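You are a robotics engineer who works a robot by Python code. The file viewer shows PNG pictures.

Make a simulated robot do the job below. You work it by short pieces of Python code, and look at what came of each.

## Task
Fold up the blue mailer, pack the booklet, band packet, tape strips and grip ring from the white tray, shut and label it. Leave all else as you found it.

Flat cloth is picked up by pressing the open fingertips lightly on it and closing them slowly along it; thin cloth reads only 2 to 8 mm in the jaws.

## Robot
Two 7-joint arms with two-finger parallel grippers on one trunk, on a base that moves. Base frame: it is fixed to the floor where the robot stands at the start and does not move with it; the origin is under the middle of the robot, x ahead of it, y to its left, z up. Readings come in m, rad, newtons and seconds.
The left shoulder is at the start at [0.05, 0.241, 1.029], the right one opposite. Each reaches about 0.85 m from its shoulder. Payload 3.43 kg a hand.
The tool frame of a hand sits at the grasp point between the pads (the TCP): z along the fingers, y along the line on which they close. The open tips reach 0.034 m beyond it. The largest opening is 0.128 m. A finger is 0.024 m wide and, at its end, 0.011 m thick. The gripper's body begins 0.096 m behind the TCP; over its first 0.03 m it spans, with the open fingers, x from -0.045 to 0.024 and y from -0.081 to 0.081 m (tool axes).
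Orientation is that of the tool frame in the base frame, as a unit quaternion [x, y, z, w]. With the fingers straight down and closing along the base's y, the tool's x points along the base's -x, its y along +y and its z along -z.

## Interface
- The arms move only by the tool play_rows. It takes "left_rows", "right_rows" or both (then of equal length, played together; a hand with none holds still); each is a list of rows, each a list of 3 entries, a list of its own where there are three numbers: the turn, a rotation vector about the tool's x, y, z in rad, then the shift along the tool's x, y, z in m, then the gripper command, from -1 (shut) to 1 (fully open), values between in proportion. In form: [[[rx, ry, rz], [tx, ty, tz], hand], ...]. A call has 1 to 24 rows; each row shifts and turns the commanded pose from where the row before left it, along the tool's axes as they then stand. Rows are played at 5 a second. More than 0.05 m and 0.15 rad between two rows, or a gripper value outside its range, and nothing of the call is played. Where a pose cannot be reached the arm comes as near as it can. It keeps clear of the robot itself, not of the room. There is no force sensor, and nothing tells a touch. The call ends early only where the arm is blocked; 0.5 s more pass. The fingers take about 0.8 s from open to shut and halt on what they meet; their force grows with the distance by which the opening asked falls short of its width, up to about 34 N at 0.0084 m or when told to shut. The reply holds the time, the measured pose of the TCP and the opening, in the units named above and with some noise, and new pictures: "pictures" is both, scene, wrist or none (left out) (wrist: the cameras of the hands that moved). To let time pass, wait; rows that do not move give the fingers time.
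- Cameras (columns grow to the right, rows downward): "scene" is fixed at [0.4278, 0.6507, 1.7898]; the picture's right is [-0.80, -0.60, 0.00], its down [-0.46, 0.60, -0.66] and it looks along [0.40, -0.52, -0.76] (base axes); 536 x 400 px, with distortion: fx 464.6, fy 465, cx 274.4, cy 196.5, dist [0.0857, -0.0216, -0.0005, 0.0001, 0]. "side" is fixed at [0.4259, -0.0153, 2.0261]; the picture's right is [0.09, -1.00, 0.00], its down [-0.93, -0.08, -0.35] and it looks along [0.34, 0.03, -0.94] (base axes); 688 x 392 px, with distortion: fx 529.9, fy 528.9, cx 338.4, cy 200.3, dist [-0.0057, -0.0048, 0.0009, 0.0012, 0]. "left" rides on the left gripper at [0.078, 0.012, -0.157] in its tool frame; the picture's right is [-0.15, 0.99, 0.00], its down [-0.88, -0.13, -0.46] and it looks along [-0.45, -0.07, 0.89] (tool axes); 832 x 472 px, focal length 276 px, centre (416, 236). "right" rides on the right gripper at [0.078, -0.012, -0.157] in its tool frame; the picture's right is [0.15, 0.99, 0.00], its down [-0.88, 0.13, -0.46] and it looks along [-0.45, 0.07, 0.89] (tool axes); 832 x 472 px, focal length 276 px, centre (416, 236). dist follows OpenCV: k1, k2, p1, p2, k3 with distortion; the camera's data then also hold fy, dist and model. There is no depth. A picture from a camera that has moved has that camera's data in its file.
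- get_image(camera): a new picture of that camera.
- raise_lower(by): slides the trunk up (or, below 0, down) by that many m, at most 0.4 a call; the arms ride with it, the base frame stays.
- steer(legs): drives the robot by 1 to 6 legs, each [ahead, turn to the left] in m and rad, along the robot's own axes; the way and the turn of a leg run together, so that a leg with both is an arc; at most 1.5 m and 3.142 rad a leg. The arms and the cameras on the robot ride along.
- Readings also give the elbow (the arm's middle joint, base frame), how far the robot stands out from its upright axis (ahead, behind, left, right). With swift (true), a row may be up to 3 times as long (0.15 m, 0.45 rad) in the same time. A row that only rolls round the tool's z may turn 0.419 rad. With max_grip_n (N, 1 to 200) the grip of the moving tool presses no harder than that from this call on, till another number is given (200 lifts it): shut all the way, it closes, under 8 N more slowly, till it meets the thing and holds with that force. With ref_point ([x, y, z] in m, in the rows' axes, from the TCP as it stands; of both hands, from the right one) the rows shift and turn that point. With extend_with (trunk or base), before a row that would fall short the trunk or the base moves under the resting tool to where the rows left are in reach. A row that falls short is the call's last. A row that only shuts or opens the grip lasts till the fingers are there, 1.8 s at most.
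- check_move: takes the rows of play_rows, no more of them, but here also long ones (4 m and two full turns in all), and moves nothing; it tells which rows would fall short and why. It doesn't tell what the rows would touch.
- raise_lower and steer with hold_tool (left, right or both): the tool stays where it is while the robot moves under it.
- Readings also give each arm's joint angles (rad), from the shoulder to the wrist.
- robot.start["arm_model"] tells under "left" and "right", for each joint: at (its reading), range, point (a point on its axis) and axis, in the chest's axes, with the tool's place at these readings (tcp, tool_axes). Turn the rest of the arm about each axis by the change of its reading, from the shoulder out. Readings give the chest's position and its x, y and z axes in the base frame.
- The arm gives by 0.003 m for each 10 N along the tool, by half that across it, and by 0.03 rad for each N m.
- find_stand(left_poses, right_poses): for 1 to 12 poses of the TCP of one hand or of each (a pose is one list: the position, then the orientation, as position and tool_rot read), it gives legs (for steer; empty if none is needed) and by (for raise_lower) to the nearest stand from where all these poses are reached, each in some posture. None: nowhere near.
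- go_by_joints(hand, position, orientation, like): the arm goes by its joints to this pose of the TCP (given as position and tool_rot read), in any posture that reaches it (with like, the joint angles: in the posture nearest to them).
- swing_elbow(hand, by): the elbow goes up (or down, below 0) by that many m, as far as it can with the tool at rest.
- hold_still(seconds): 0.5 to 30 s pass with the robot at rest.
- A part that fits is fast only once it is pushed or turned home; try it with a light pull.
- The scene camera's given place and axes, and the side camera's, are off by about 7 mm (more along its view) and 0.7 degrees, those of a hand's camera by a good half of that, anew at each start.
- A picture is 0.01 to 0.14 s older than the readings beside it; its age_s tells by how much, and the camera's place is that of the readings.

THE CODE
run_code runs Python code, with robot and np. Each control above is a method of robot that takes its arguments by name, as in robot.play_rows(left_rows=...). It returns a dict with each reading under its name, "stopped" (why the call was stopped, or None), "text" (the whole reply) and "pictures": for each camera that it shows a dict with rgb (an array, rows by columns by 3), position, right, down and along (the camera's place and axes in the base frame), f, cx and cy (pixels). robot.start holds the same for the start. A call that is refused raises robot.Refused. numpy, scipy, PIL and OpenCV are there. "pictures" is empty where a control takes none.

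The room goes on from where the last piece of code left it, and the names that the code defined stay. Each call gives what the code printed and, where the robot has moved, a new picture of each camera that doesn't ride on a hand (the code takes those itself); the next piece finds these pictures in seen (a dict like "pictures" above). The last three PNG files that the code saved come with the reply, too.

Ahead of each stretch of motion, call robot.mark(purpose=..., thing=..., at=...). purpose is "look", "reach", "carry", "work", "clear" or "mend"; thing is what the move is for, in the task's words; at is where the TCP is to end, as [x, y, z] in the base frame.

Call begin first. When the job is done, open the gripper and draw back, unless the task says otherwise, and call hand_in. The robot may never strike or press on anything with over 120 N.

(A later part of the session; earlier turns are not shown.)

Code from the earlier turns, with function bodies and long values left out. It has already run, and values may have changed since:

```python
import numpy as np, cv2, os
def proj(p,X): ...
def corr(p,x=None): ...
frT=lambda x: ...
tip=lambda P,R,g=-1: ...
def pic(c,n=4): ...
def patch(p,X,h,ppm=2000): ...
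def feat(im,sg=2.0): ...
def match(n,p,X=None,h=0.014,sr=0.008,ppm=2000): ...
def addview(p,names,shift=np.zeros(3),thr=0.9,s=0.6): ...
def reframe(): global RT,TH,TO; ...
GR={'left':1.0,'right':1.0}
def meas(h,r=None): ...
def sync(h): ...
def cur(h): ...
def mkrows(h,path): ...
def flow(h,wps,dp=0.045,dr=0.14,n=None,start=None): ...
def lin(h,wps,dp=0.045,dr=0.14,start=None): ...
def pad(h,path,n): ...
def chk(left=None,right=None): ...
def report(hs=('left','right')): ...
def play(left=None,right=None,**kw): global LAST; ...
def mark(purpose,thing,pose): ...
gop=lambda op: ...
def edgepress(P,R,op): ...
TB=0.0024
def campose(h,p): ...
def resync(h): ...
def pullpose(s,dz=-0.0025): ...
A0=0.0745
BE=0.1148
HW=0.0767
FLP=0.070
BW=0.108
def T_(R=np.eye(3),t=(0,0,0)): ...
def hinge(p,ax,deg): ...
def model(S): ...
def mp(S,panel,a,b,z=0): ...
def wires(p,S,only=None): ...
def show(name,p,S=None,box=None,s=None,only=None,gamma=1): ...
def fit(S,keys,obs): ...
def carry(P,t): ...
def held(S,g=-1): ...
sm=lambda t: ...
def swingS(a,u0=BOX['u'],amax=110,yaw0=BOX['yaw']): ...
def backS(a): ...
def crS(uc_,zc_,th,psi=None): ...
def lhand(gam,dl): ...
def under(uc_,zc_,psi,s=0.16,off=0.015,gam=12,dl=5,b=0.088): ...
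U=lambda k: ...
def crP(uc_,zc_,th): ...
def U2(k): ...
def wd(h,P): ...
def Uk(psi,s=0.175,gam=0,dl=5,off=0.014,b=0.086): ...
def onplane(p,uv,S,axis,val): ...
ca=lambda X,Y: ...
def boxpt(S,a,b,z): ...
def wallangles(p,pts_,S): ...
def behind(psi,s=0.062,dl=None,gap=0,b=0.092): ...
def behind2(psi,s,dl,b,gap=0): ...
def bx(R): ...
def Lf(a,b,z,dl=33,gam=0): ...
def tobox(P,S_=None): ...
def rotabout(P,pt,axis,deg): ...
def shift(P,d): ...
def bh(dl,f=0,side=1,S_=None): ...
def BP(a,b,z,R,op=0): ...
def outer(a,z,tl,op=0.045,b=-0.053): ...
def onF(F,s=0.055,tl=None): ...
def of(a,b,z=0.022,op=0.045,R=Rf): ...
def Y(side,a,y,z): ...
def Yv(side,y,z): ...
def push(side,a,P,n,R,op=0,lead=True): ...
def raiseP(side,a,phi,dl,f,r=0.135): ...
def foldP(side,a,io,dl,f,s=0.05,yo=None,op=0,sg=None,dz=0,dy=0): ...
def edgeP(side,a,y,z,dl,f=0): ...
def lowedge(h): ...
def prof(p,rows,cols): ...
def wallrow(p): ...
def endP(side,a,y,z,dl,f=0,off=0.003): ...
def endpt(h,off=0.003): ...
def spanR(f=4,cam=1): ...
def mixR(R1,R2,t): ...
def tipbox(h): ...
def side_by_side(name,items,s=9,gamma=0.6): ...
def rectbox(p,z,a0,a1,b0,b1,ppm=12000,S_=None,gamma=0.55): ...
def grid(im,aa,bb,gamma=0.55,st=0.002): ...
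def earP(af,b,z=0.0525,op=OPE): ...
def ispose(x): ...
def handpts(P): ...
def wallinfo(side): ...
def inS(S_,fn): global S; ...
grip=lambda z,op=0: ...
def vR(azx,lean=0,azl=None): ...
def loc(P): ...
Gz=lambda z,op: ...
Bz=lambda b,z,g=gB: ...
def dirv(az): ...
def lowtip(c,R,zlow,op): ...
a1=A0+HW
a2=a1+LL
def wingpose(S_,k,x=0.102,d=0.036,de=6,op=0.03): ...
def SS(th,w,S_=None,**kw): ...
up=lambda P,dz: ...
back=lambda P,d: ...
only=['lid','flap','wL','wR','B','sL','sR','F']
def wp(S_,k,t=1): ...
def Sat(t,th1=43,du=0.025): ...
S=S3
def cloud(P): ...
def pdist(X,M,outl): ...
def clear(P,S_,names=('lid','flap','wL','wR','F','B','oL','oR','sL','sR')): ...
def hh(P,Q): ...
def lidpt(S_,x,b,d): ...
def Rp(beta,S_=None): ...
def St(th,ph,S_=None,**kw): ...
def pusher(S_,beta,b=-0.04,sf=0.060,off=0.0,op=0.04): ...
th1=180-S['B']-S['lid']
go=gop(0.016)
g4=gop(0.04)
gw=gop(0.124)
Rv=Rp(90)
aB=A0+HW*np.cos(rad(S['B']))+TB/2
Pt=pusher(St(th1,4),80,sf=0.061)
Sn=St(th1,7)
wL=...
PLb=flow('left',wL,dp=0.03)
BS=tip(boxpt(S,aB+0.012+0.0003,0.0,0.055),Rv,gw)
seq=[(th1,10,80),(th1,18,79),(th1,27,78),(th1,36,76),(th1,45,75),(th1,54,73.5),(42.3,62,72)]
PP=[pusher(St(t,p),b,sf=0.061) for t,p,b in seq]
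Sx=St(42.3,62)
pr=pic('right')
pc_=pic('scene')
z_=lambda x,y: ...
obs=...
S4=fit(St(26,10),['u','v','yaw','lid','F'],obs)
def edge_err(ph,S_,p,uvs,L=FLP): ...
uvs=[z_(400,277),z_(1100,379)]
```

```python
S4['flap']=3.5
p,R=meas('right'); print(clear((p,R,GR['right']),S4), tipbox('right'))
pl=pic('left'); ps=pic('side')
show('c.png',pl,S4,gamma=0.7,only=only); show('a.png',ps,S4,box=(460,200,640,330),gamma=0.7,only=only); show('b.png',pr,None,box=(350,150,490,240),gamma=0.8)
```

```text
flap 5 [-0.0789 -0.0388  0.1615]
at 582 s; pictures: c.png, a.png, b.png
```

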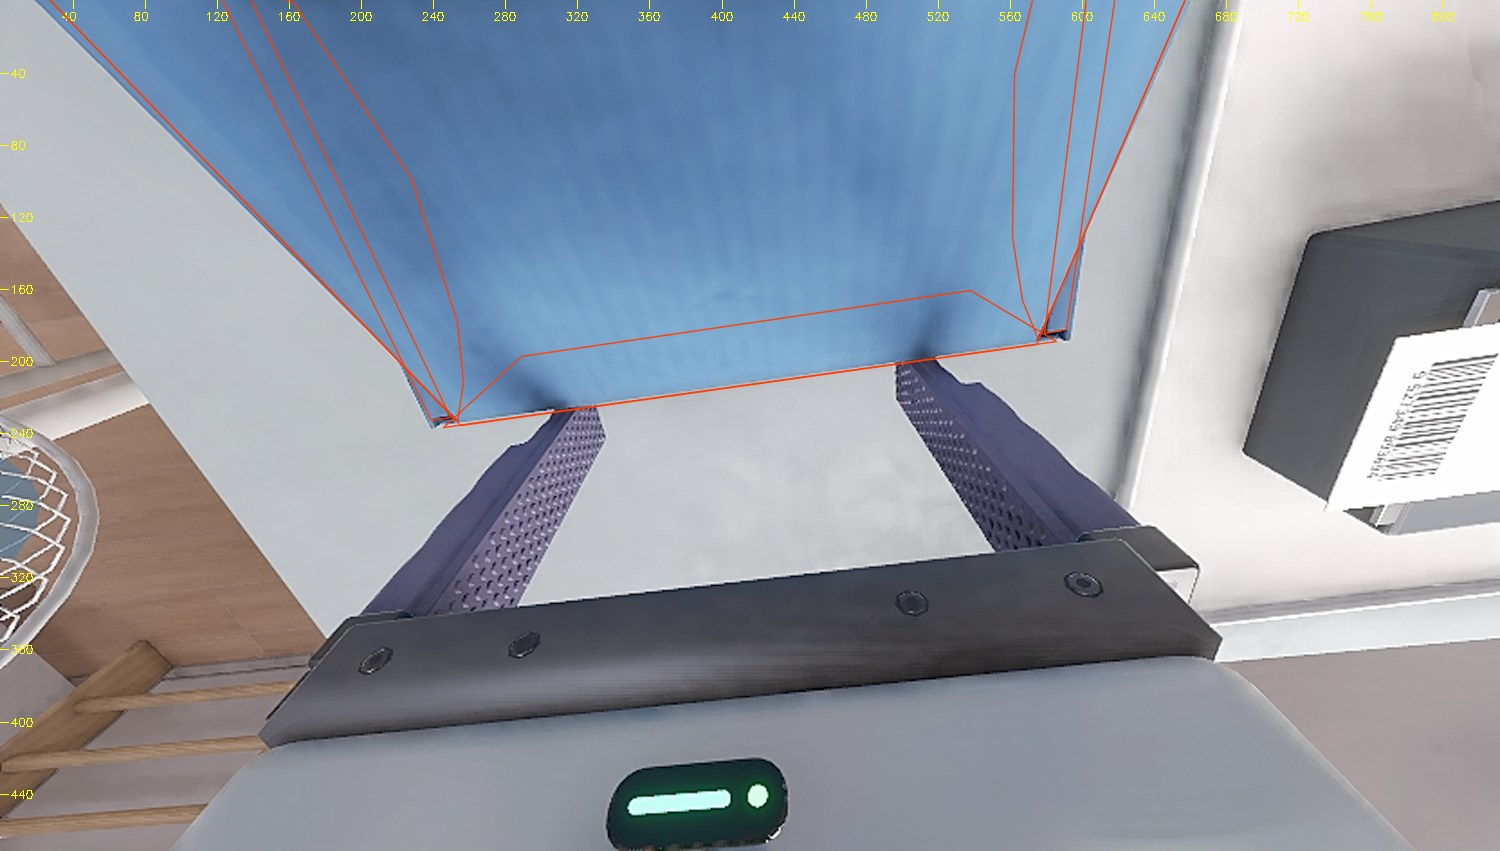

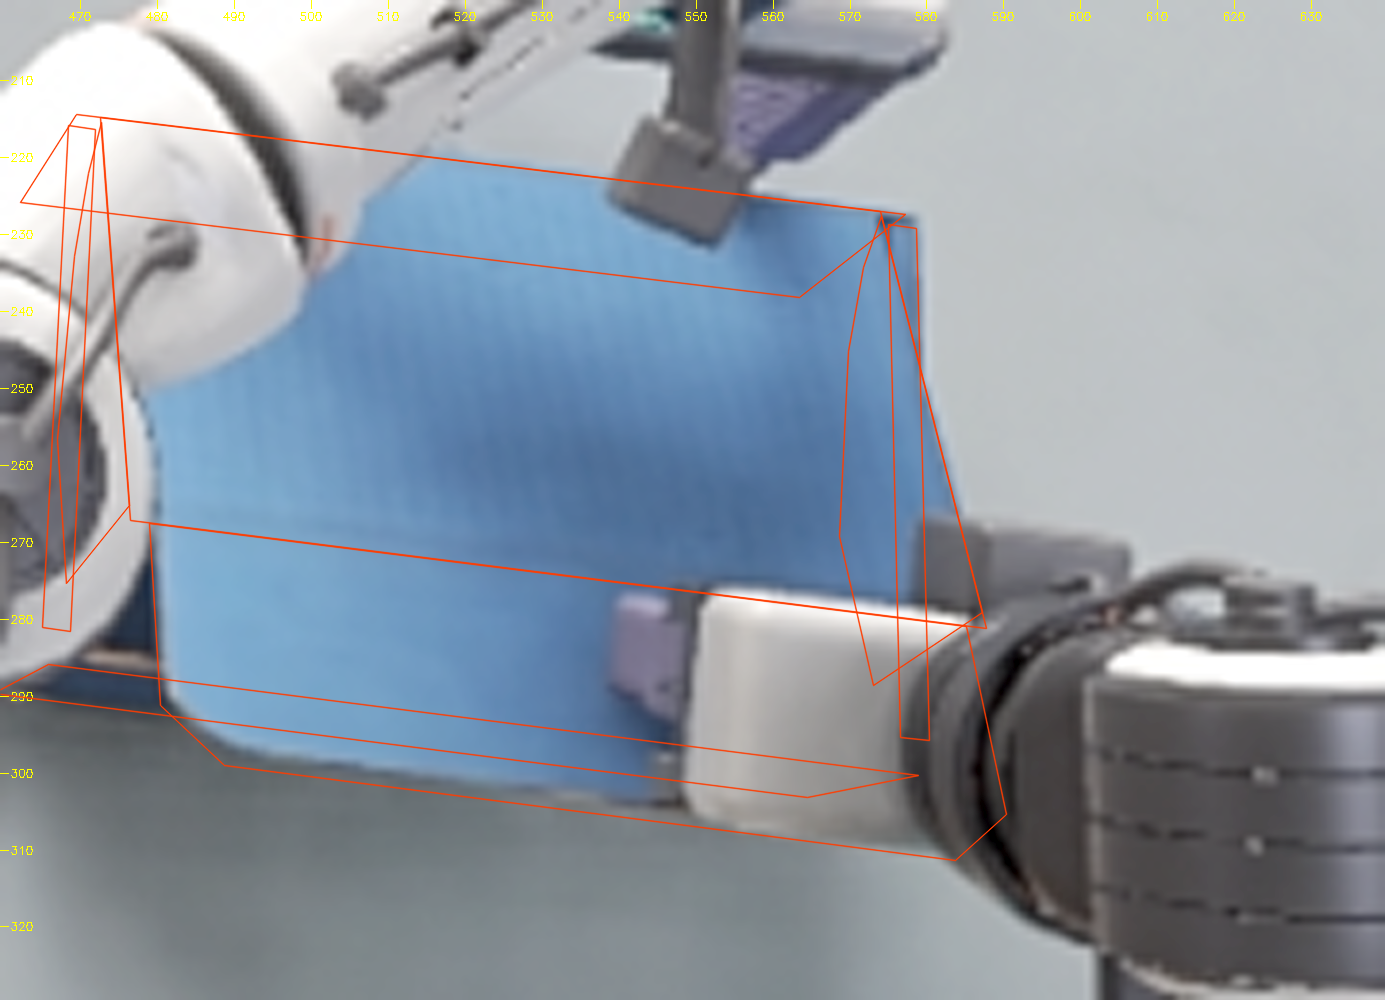

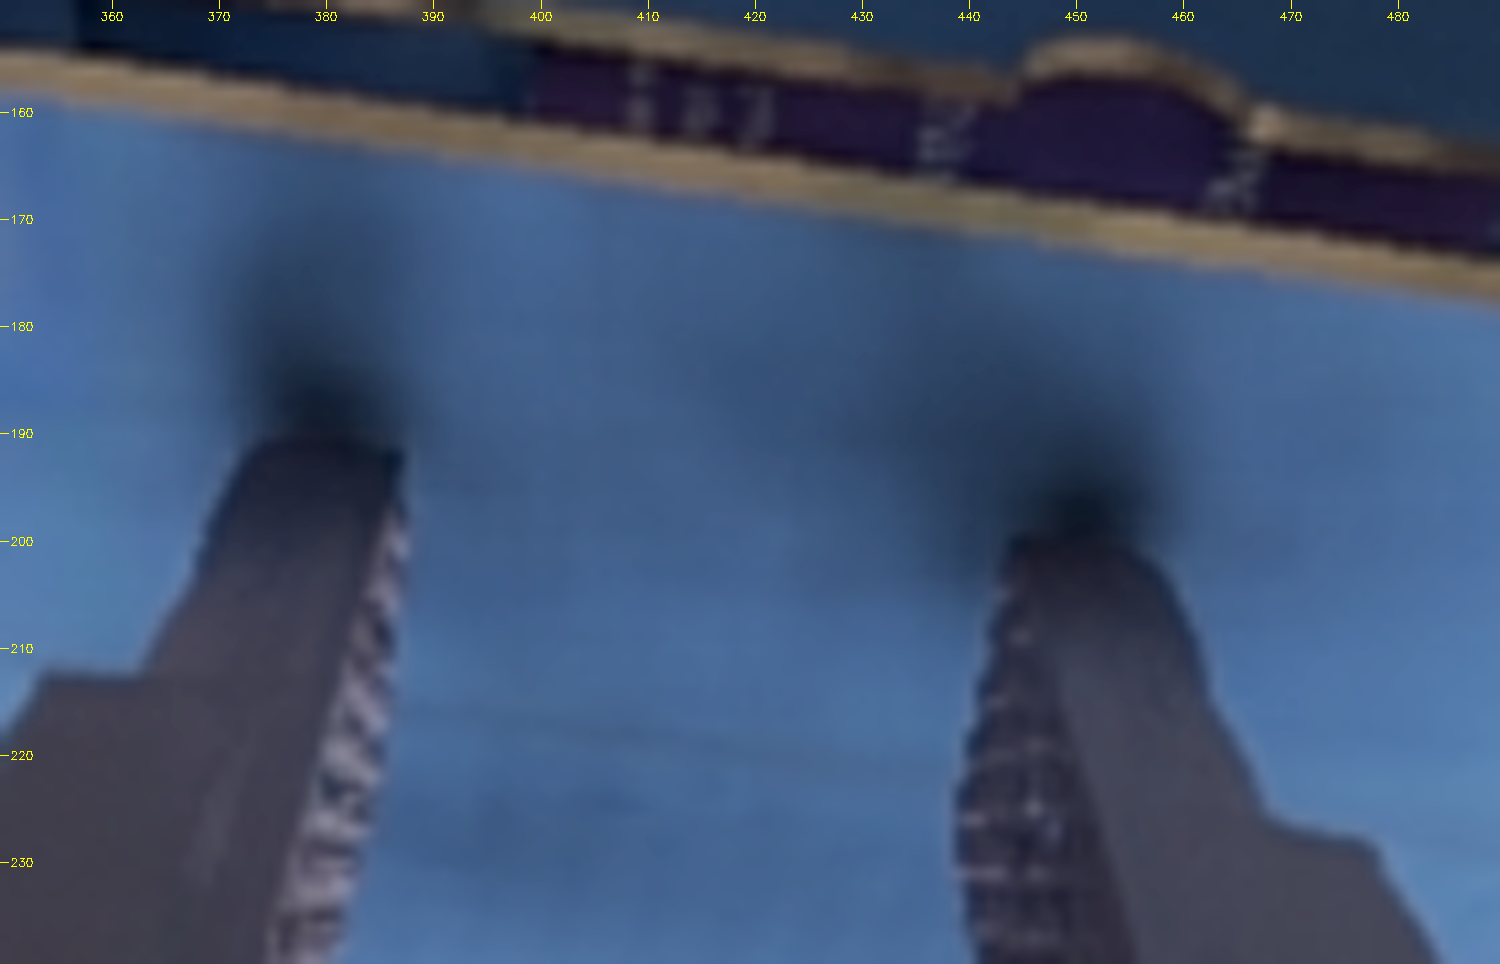

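```python
S=S4; th2=180-S['B']-S['lid']
def endon(S_,beta,b=-0.02,e=0.006,off=0.0,op=0.04):
    "the flap's free edge lies on the finger ends, e from their front (lower) corner; once the flap is steeper than the ends, the rear corner bears on its face"
    R=Rp(beta,S_); M=model(S_)['flap'][0]; n=-M[:3,2]; x=R[:,0]; z=R[:,2]
    if x@n<0:
        c=max((mp(S_,'flap',a2+FLP,b,t) for t in (-TB/2,TB/2)),key=lambda q:-q@z)
        c=mp(S_,'flap',a2+FLP,b,-TB/2); c=c-(0.012-e)*x-off*z
    else: c=mp(S_,'flap',a2+FLP-(0.024-e),b,-TB/2-off)+0.012*x
    return tip(c,R,gop(op))
for beta in (30,35,40,45):
    for b in (-0.04,-0.01,0.02):
        P=endon(St(th2,3.5),beta,b=b,off=0.008)
        t=robot.check_move(right_rows=mkrows('right',[shift(cur('right'),[-0.03,0,0.02]),P]))['text']
        print(beta,b,round(float(wd('right',P)),3),t[:230].replace('\n',' | '))
```

```text
30 -0.04 0.216 right hand would fall short: row 2 (row 2: the arm would meet the robot's body; short by 0.018 m and 0.314 rad; no clear posture reaches the last pose from here; it does with the base -0.1 m ahead and 0.0 to the left; with extend_
30 -0.01 0.244 right hand would fall short: row 2 (row 2: the arm would meet the robot's body; short by 0.022 m and 0.314 rad; no clear posture reaches the last pose from here; it does with the base -0.1 m ahead and 0.0 to the left; with extend_
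30 0.02 0.272 right hand would fall short: row 2 (row 2: the arm would meet the robot's body; short by 0.032 m and 0.332 rad; no clear posture reaches the last pose from here; it does with the base -0.1 m ahead and 0.0 to the left; with extend_
35 -0.04 0.217 right hand would fall short: row 2 (row 2: the arm would meet the robot's body; short by 0.014 m and 0.244 rad; no clear posture reaches the last pose from here; it does with the base -0.1 m ahead and 0.0 to the left; it does with
35 -0.01 0.244 right hand would fall short: row 2 (row 2: the arm would meet the robot's body; short by 0.017 m and 0.227 rad; no clear posture reaches the last pose from here; it does with the base -0.1 m ahead and 0.0 to the left; it does with
35 0.02 0.273 right hand would fall short: row 2 (row 2: the arm would meet the robot's body; short by 0.026 m and 0.227 rad; no clear posture reaches the last pose from here; it does with the base -0.1 m ahead and 0.0 to the left; it does with
40 -0.04 0.221 right hand would fall short: row 2 (row 2: the arm would meet the robot's body; short by 0.01 m and 0.175 rad; no clear posture reaches the last pose from here; it does with the base -0.1 m ahead and 0.0 to the left; it does with 
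40 -0.01 0.248 right hand would fall short: row 2 (row 2: the arm would meet the robot's body; short by 0.013 m and 0.175 rad; no clear posture reaches the last pose from here; it does with the base -0.1 m ahead and 0.0 to the left; it does with
40 0.02 0.276 right hand would fall short: row 2 (row 2: the arm would meet the robot's body; short by 0.02 m and 0.175 rad; no clear posture reaches the last pose from here; it does with the base -0.1 m ahead and 0.0 to the left; it does with 
45 -0.04 0.228 right hand would fall short: row 2 (row 2: the arm would meet the robot's body; short by 0.006 m and 0.105 rad; no clear posture reaches the last pose from here; it does with the base -0.1 m ahead and 0.0 to the left; it does with
45 -0.01 0.255 right hand would fall short: row 2 (row 2: the arm would meet the robot's body; short by 0.008 m and 0.087 rad; no clear posture reaches the last pose from here; it does with the base -0.1 m ahead and 0.0 to the left; it does with
45 0.02 0.282 right hand would fall short: row 2 (row 2: the arm would meet the robot's body; short by 0.012 m and 0.087 rad; no clear posture reaches the last pose from here; it does with the base -0.1 m ahead and 0.0 to the left; it does with
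at 582 s; pictures: scene, side
```

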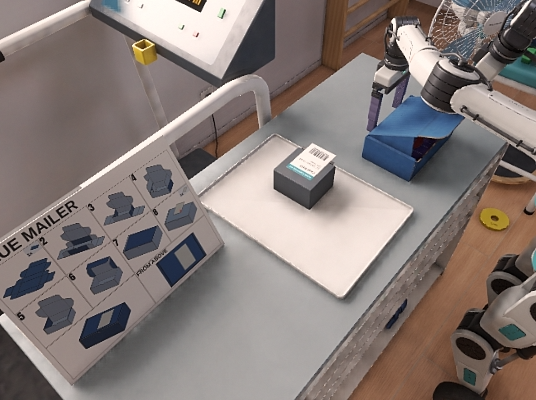

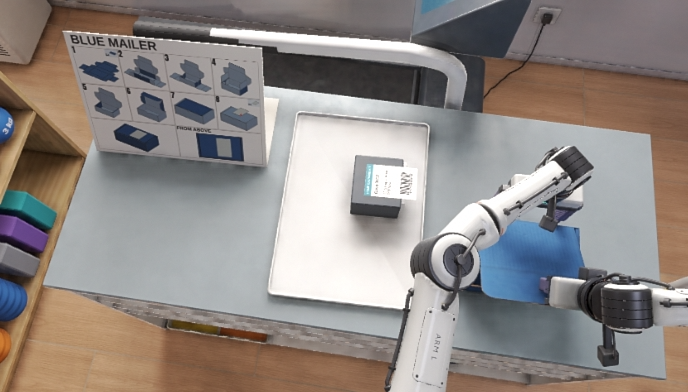

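```python
def sideon(S_,beta,q,gap=0.0,b=-0.03,op=0.04):
    "the fingers' rear sides lie against the flap's free edge, q from their ends"
    R=Rp(beta,S_); return tip(mp(S_,'flap',a2+FLP,b)+(0.012+0.0008+gap)*R[:,0]+q*R[:,2],R,gop(op))
S25=St(25,3.5)
cR=cur('right')
w1=[shift(cR,[-0.022,0.003,0.016]),sideon(S25,68,-0.012,0.002),sideon(S25,66,0.002,0.006),sideon(S25,65,0.014,0.003)]
P1=flow('right',w1,dp=0.02)
lift=[(28,64),(32,62),(36,60),(40,58),(43,57)]
P2=[sideon(St(t,0),be,0.014) for t,be in lift]
S43=St(42.5,2)
P3=flow('right',[sideon(S43,56,0.008,0.004),sideon(S43,54,-0.008,0.003),endon(S43,52,b=-0.03,off=0.008)],dp=0.015,start=P2[-1])
print([clear(p,S25) for p in P1],[clear(p,St(t,0)) for p,(t,be) in zip(P2,lift)],[clear(p,S43) for p in P3])
print([hh(p,cur('left')) for p in P1+P2+P3])
seq=[(42.5,2,52),(43,15,51),(43,30,50),(43,45,49),(43,60,47),(43,75,45),(43,88,43),(42,97,45),(39,105,50),(33,105,60),(26,105,70),(22,104,75)]
PP=[endon(St(t,p),be,b=-0.03) for t,p,be in seq]
print([clear(P,St(t,p),('F','lid','wR','wL')) for P,(t,p,b) in zip(PP,seq)]); print([tobox(mp(St(t,p),'flap',a2+FLP,0)).round(3).tolist() for t,p,b in seq])
print(chk(right=P1+P2+P3)); print(robot.check_move(right_rows=mkrows('right',[P1[2],P2[-1]]+PP))['text'][:500])
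```

```text
['flap 10', 'flap 6', 'flap 11', 'flap 5', 'flap 3'] ['flap 1', 'flap 0', 'flap 0', 'flap 0', 'flap 0'] ['flap 5', 'flap 7', 'flap 10', 'flap 7']
[81, 98, 117, 129, 124, 113, 100, 87, 74, 65, 76, 81, 76, 64]
['lid 68', 'lid 64', 'lid 60', 'lid 56', 'lid 53', 'lid 52', 'F 45', 'F 37', 'F 28', 'F 17', 'F 5', 'F 1']
[[-0.084, 0.0, 0.221], [-0.091, 0.0, 0.209], [-0.098, 0.0, 0.192], [-0.099, 0.0, 0.174], [-0.096, 0.0, 0.156], [-0.089, -0.0, 0.139], [-0.079, -0.0, 0.127], [-0.071, -0.0, 0.117], [-0.065, 0.0, 0.105], [-0.067, 0.0, 0.09], [-0.067, 0.0, 0.073], [-0.068, 0.0, 0.063]]
check(14 rows): every row is in reach
True
every row is in reach
at 582 s; pictures: scene, side
```

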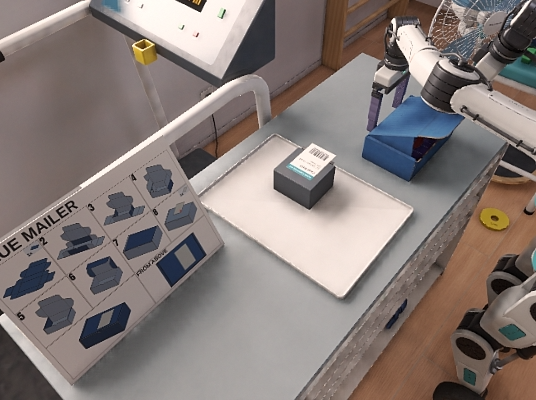

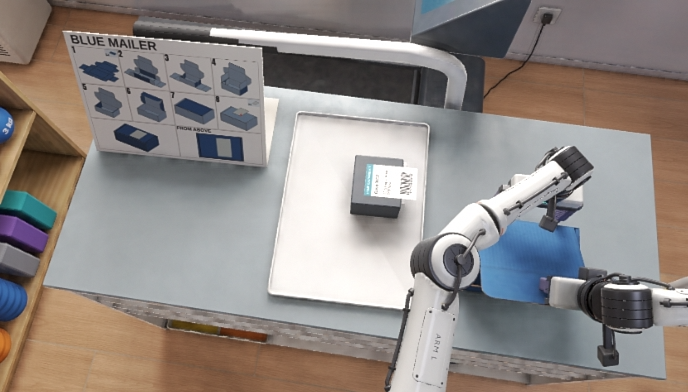

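```python
mark('mend','tuck flap of the blue mailer',P3[-1])
play(right=P1[:2])
pr=pic('right'); pc_=pic('scene')
show('b.png',pr,S25,box=(280,90,660,330),gamma=0.7,only=only); show('a.png',pc_,S25,box=(350,60,480,200),gamma=0.7,only=only+['oL'])
```

```text
NOTE None ["right joints allow a turn about the tool's z of: [1.222, -4.712]"]
t 583.2 chest [-0.2761  0.3202  0.3563]
right tcp [0.0779 0.2925 0.2107] tip [0.089  0.2928 0.1786] err mm [-0.5  3.2  2.7] rot [ 0.004 -0.    -0.001] open 0.0396 q [2.098, 0.346, -1.74, 2.189, 1.665, -1.381, 1.829]
at 583 s; pictures: scene, side, b.png, a.png
```

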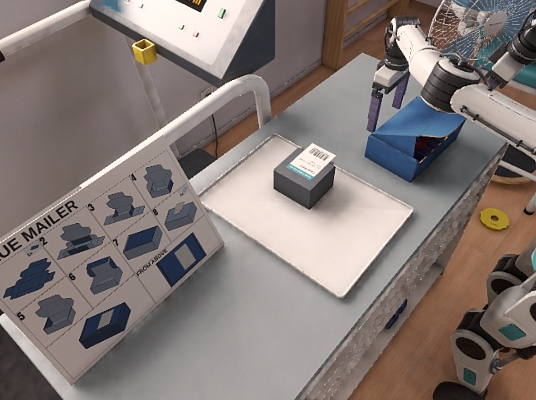

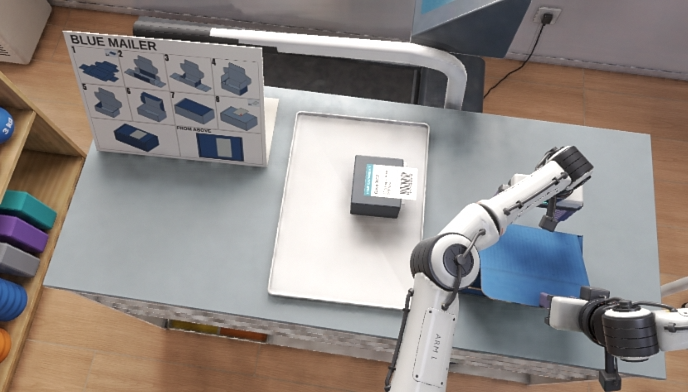

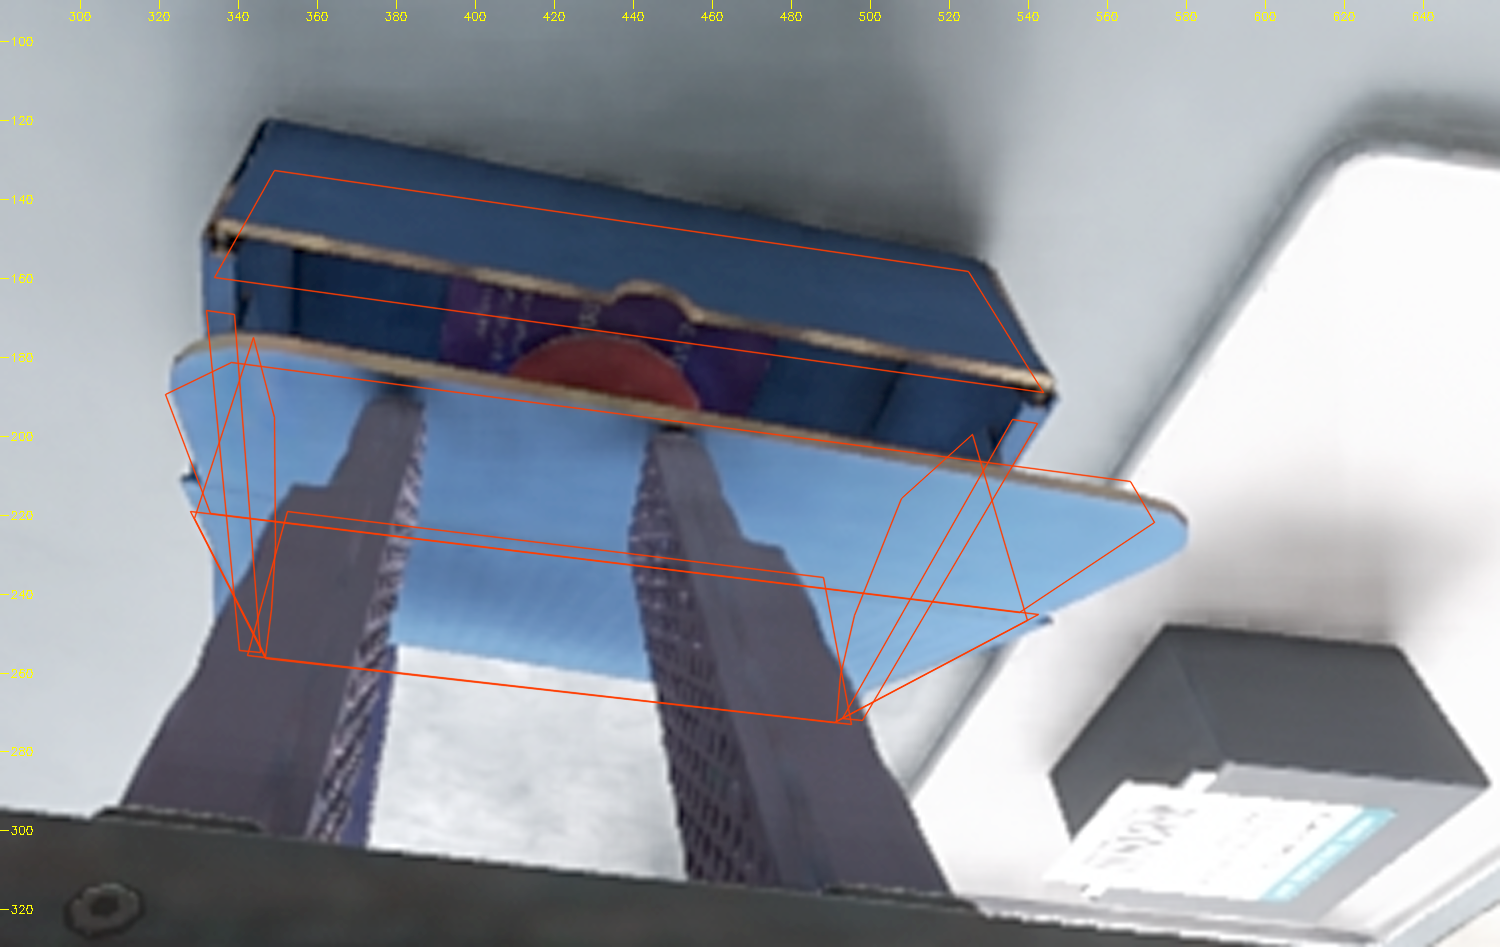

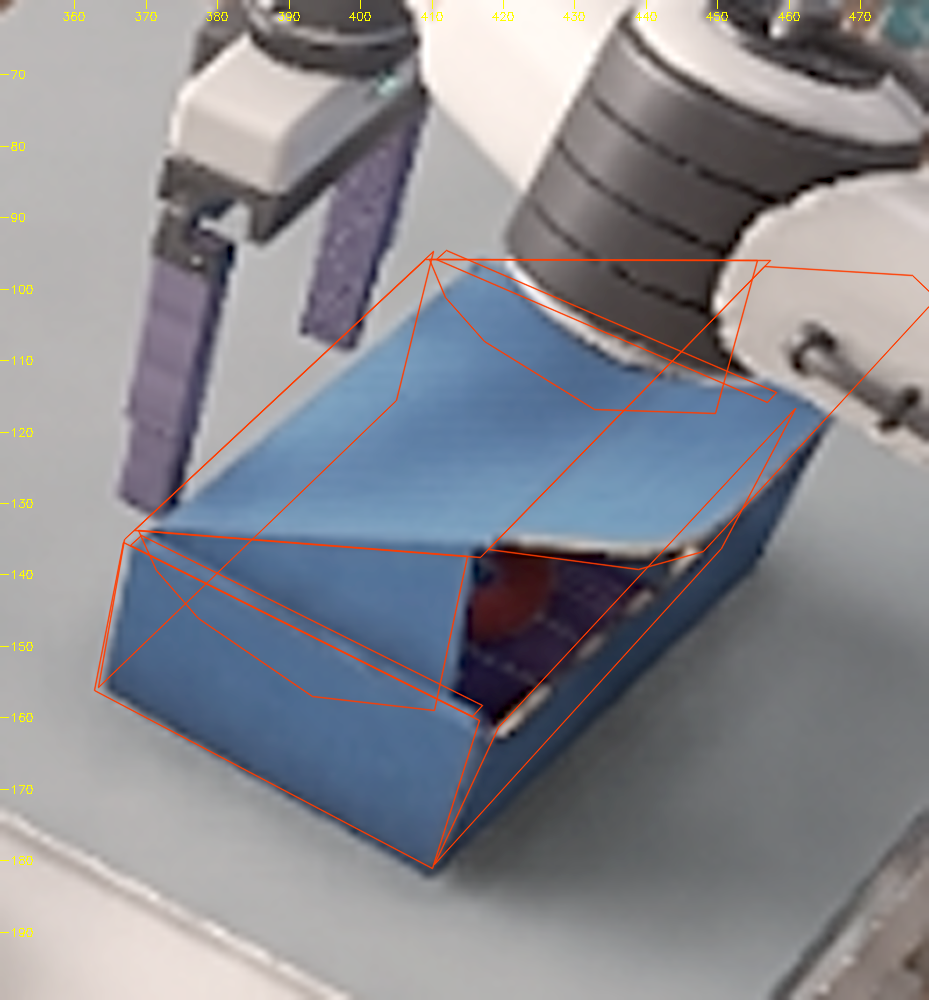

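```python
pl=pic('left'); ps=pic('side')
obs=[(pr,z_(182,477),'lid',a2,-BW),(pr,z_(1052,621),'lid',a2,BW),(pr,z_(213,225),'F',-A0-HW,-BE),(pr,z_(1050,386),'F',-A0-HW,BE),(pr,z_(269,120),'F',-A0,-0.1155),(pr,z_(990,264),'F',-A0,0.1155)]
S5=fit(St(27,4,yaw=-3,u=0.19),['u','v','yaw','lid','F'],obs); print('theta',180-S5['B']-S5['lid'])
uvs=[z_(330,354),z_(1080,487)]
for ph in range(0,15,2): print(ph,round(float(edge_err(ph,S5,pr,uvs)),1),end='; ')
show('c.png',pl,S5,gamma=0.7,only=only); show('a.png',ps,S5,box=(460,200,640,330),gamma=0.7,only=only); show('b.png',pr,S5,box=(310,110,600,290),gamma=0.8,only=only)
```

```text
{'u': 0.1884, 'v': 0.3227, 'yaw': -2.2089, 'lid': 64.2455, 'F': 86.388} res [0.3 0.9 1.2 0.7 1.5 2.7]
theta 26.996988511381318
0 -3.3; 2 -0.2; 4 2.7; 6 5.6; 8 8.4; 10 11.1; 12 13.7; 14 16.2;
at 583 s; pictures: c.png, a.png, b.png
```

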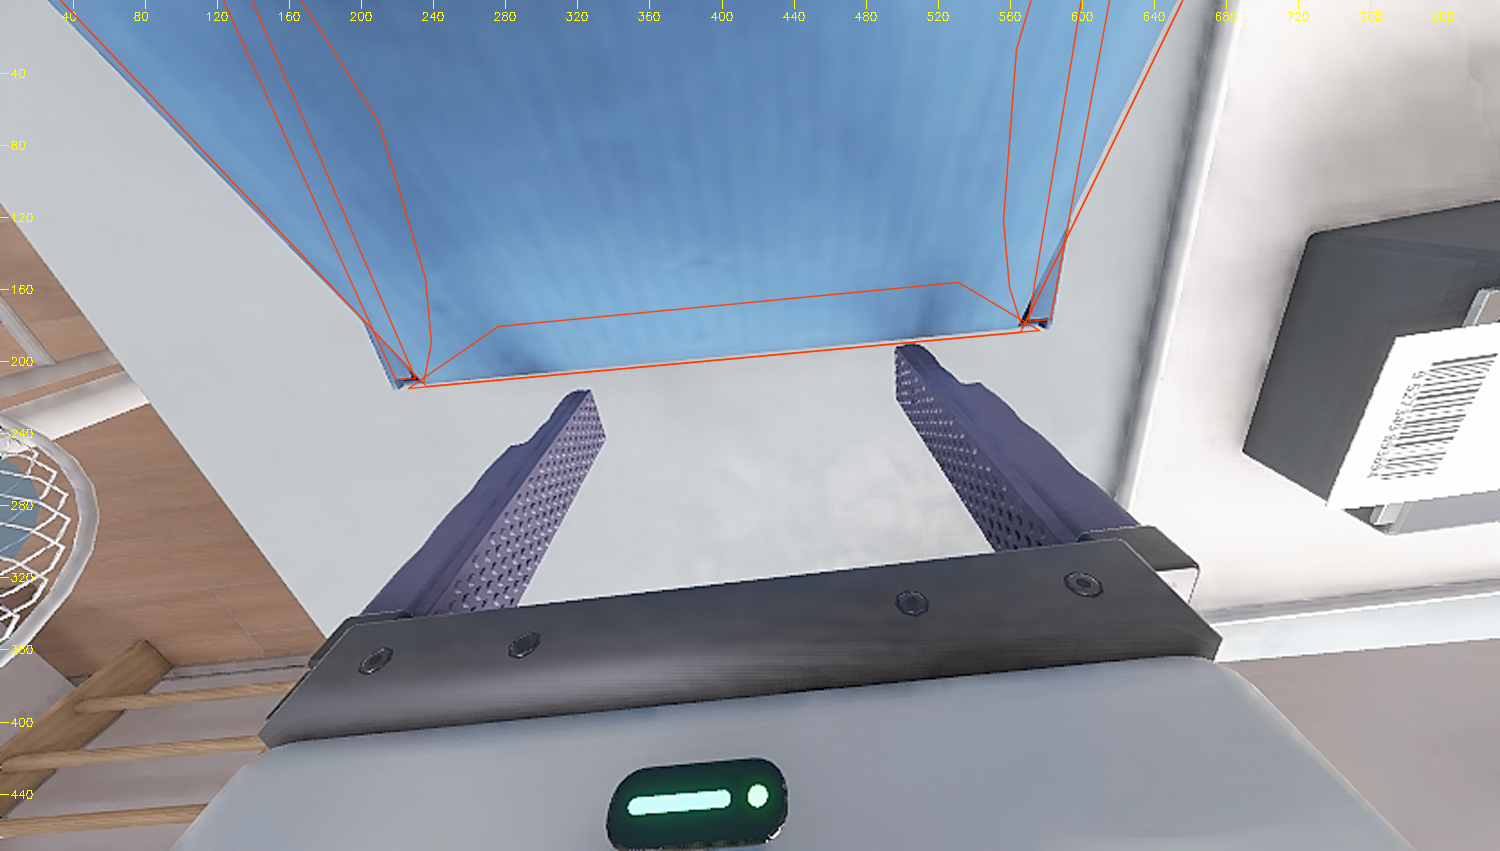

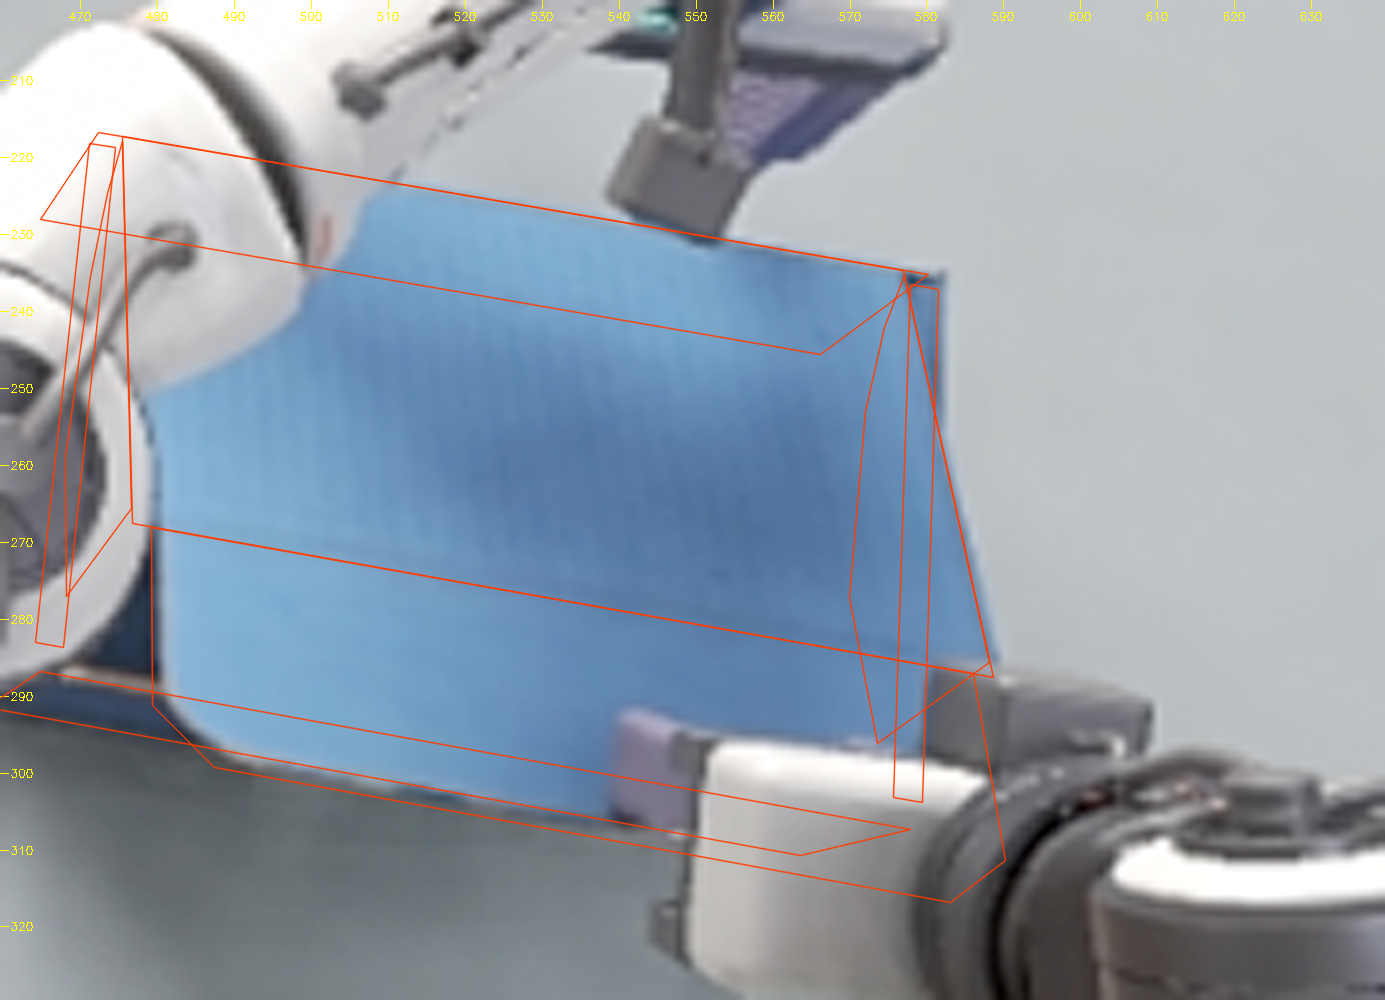

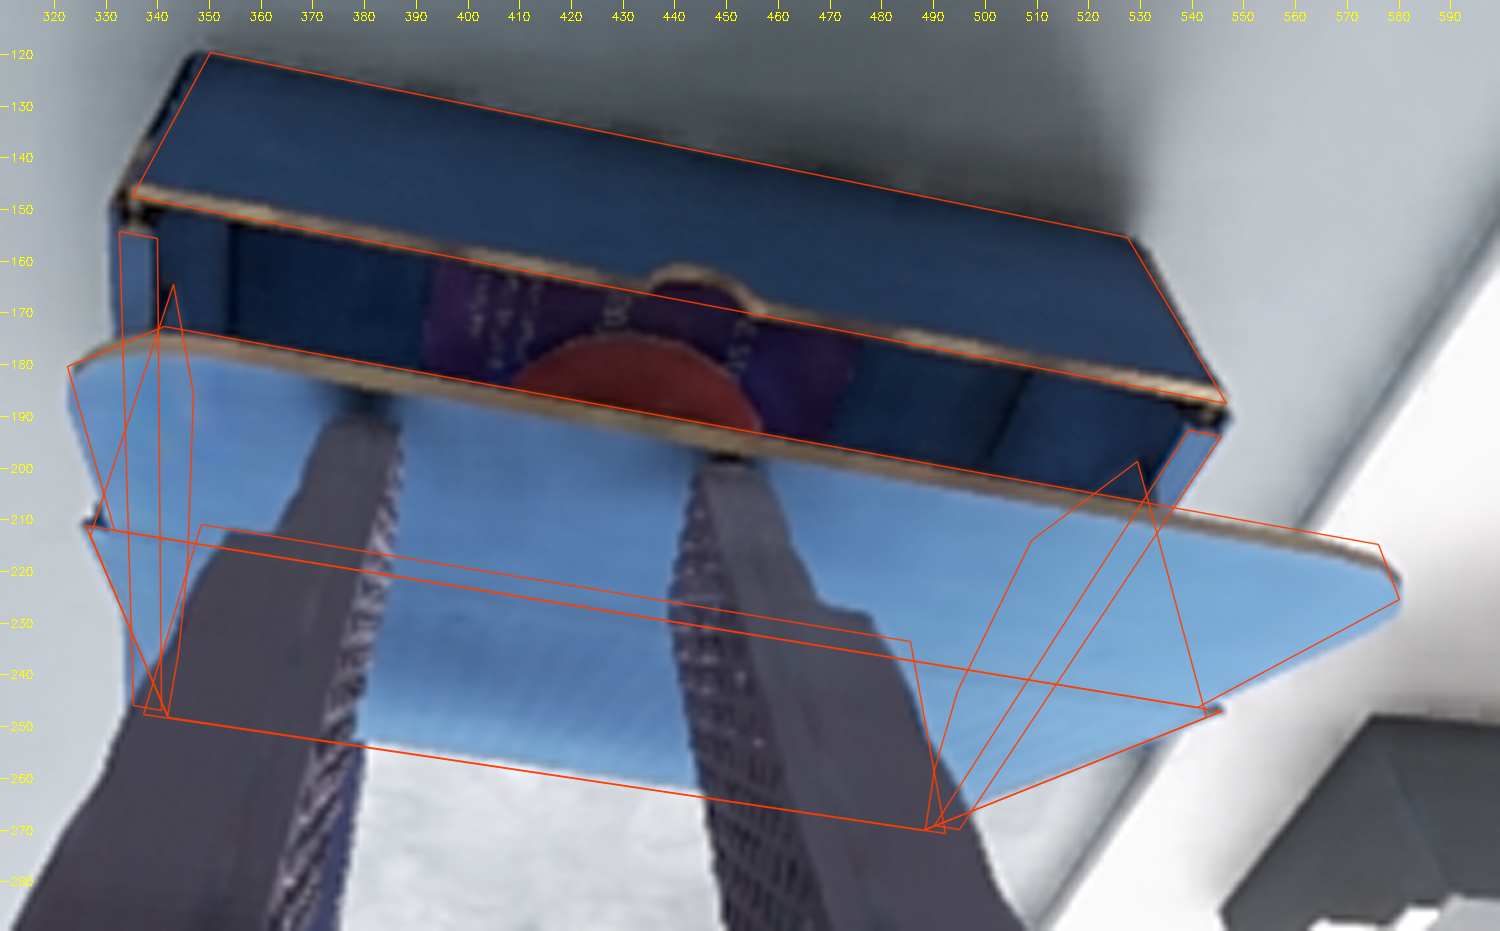

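```python
S=dict(S5,flap=2.5)
p,R=meas('right'); cf=p+0.034*R[:,2]+0.012*R[:,0]; M=model(S)['flap'][0]; q0=(cf-M[:3,3])@M[:3,:3]-[a2,0,0]; print('front corner in flap frame',q0.round(4))
def cornerpose(S_,beta,s,h,b,yaw=None):
    R=vR(180+(S_['yaw'] if yaw is None else yaw),90-beta)
    return tip(mp(S_,'flap',a2+s,b,h)-0.012*R[:,0],R,g4)
seq=[(29.5,67.5,0.0,0.3),(32.5,64,0.001,-0.5),(35.5,61,0.002,-1.2),(38,58,0.004,-1.8),(40,56,0.007,-2.2),(41,54.5,0.010,-2.2),(41,54,0.0125,-2.2)]
PP=[cornerpose(St(t,2.5),be,q0[0]+ds,q0[2],q0[1],yaw=y) for t,be,ds,y in seq]
print([hh(p,cur('left')) for p in PP])
if chk(right=PP):
    play(right=PP)
    Sx=St(41,2.5); pr=pic('right'); pc_=pic('scene')
    show('b.png',pr,Sx,box=(310,110,600,290),gamma=0.8,only=only); show('a.png',pc_,Sx,box=(350,60,480,200),gamma=0.7,only=only+['oL'])
```

```text
front corner in flap frame [ 0.0647 -0.0343 -0.0048]
[91, 83, 76, 71, 70, 71, 72]
check(7 rows): every row is in reach
NOTE None ["right joints allow a turn about the tool's z of: [0.873, -5.061]"]
t 584.9 chest [-0.2764  0.3191  0.3564]
right tcp [0.0854 0.2927 0.2595] tip [0.1054 0.292  0.232 ] err mm [-1.1  0.4  0.5] rot [ 0.004 -0.001 -0.001] open 0.0396 q [2.262, 0.269, -1.721, 2.285, 1.546, -1.463, 2.068]
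at 585 s; pictures: scene, side, b.png, a.png
```

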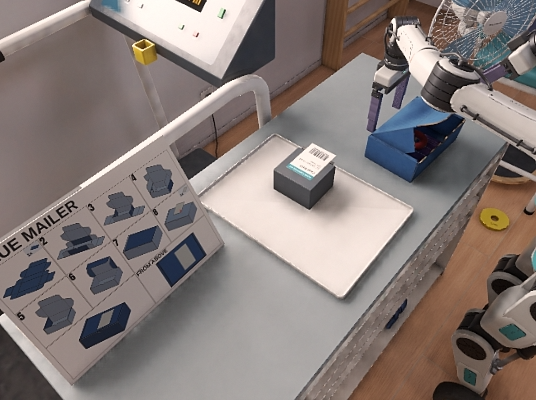

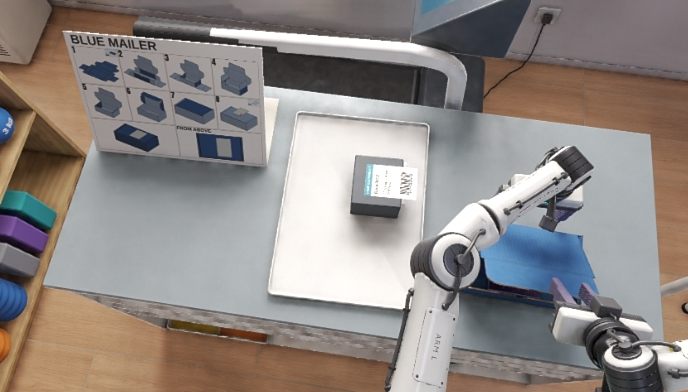

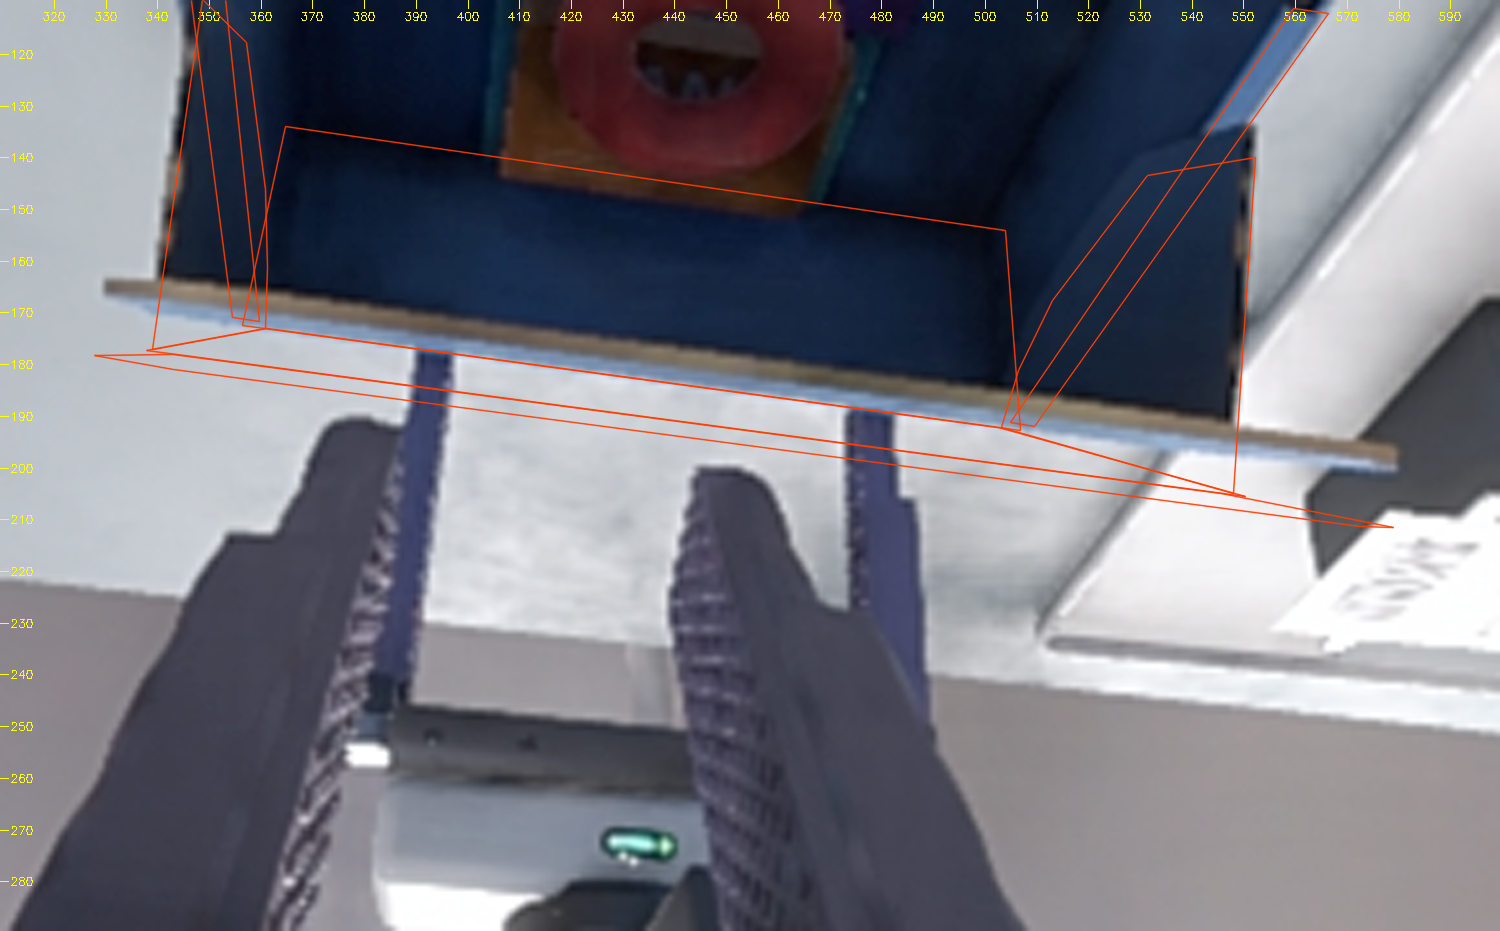

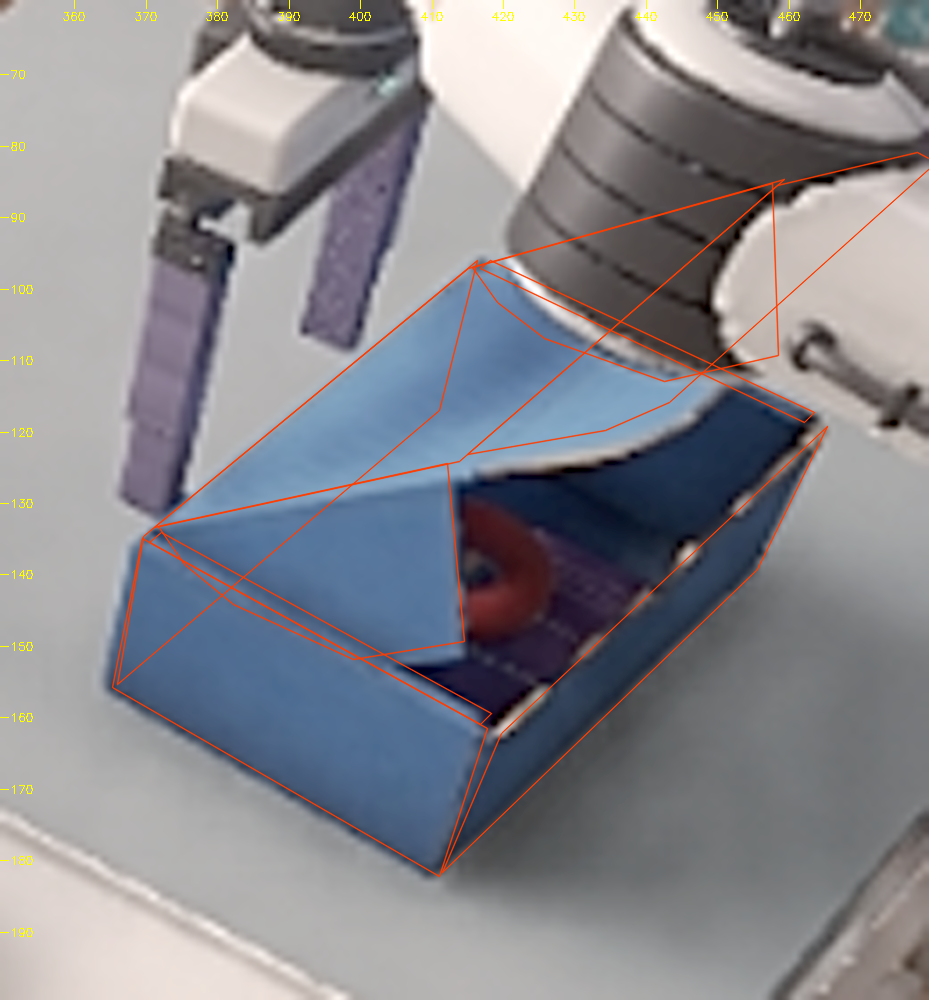

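```python
z2=lambda x,y:np.array([310+x/(1500/290),110+y/(1500/290)])
obs=[(pr,z2(1254,125),'wL',a1+.114,.175),(pr,z2(105,287),'flap',a2+FLP-0.013,-.103),(pr,z2(1397,453),'flap',a2+FLP-0.013,.103),(pc_,np.array([350+460/6.88,60+483/7.14]),'wL',a2-.005,BW)]
S6=fit(St(38,2.5),['lid','flap'],obs); print('theta',180-S6['B']-S6['lid'])
ps=pic('side'); pl=pic('left')
show('b.png',pr,S6,box=(290,20,640,230),gamma=0.8,only=only); show('a.png',ps,S6,box=(460,200,640,330),gamma=0.7,only=only); show('c.png',pc_,S6,box=(350,60,480,200),gamma=0.7,only=only+['oL'])
```

```text
{'lid': 53.8482, 'flap': 0.1191} res [0.7 2.4 3.5 3.4]
theta 37.39420827756654
at 585 s; pictures: b.png, a.png, c.png
```

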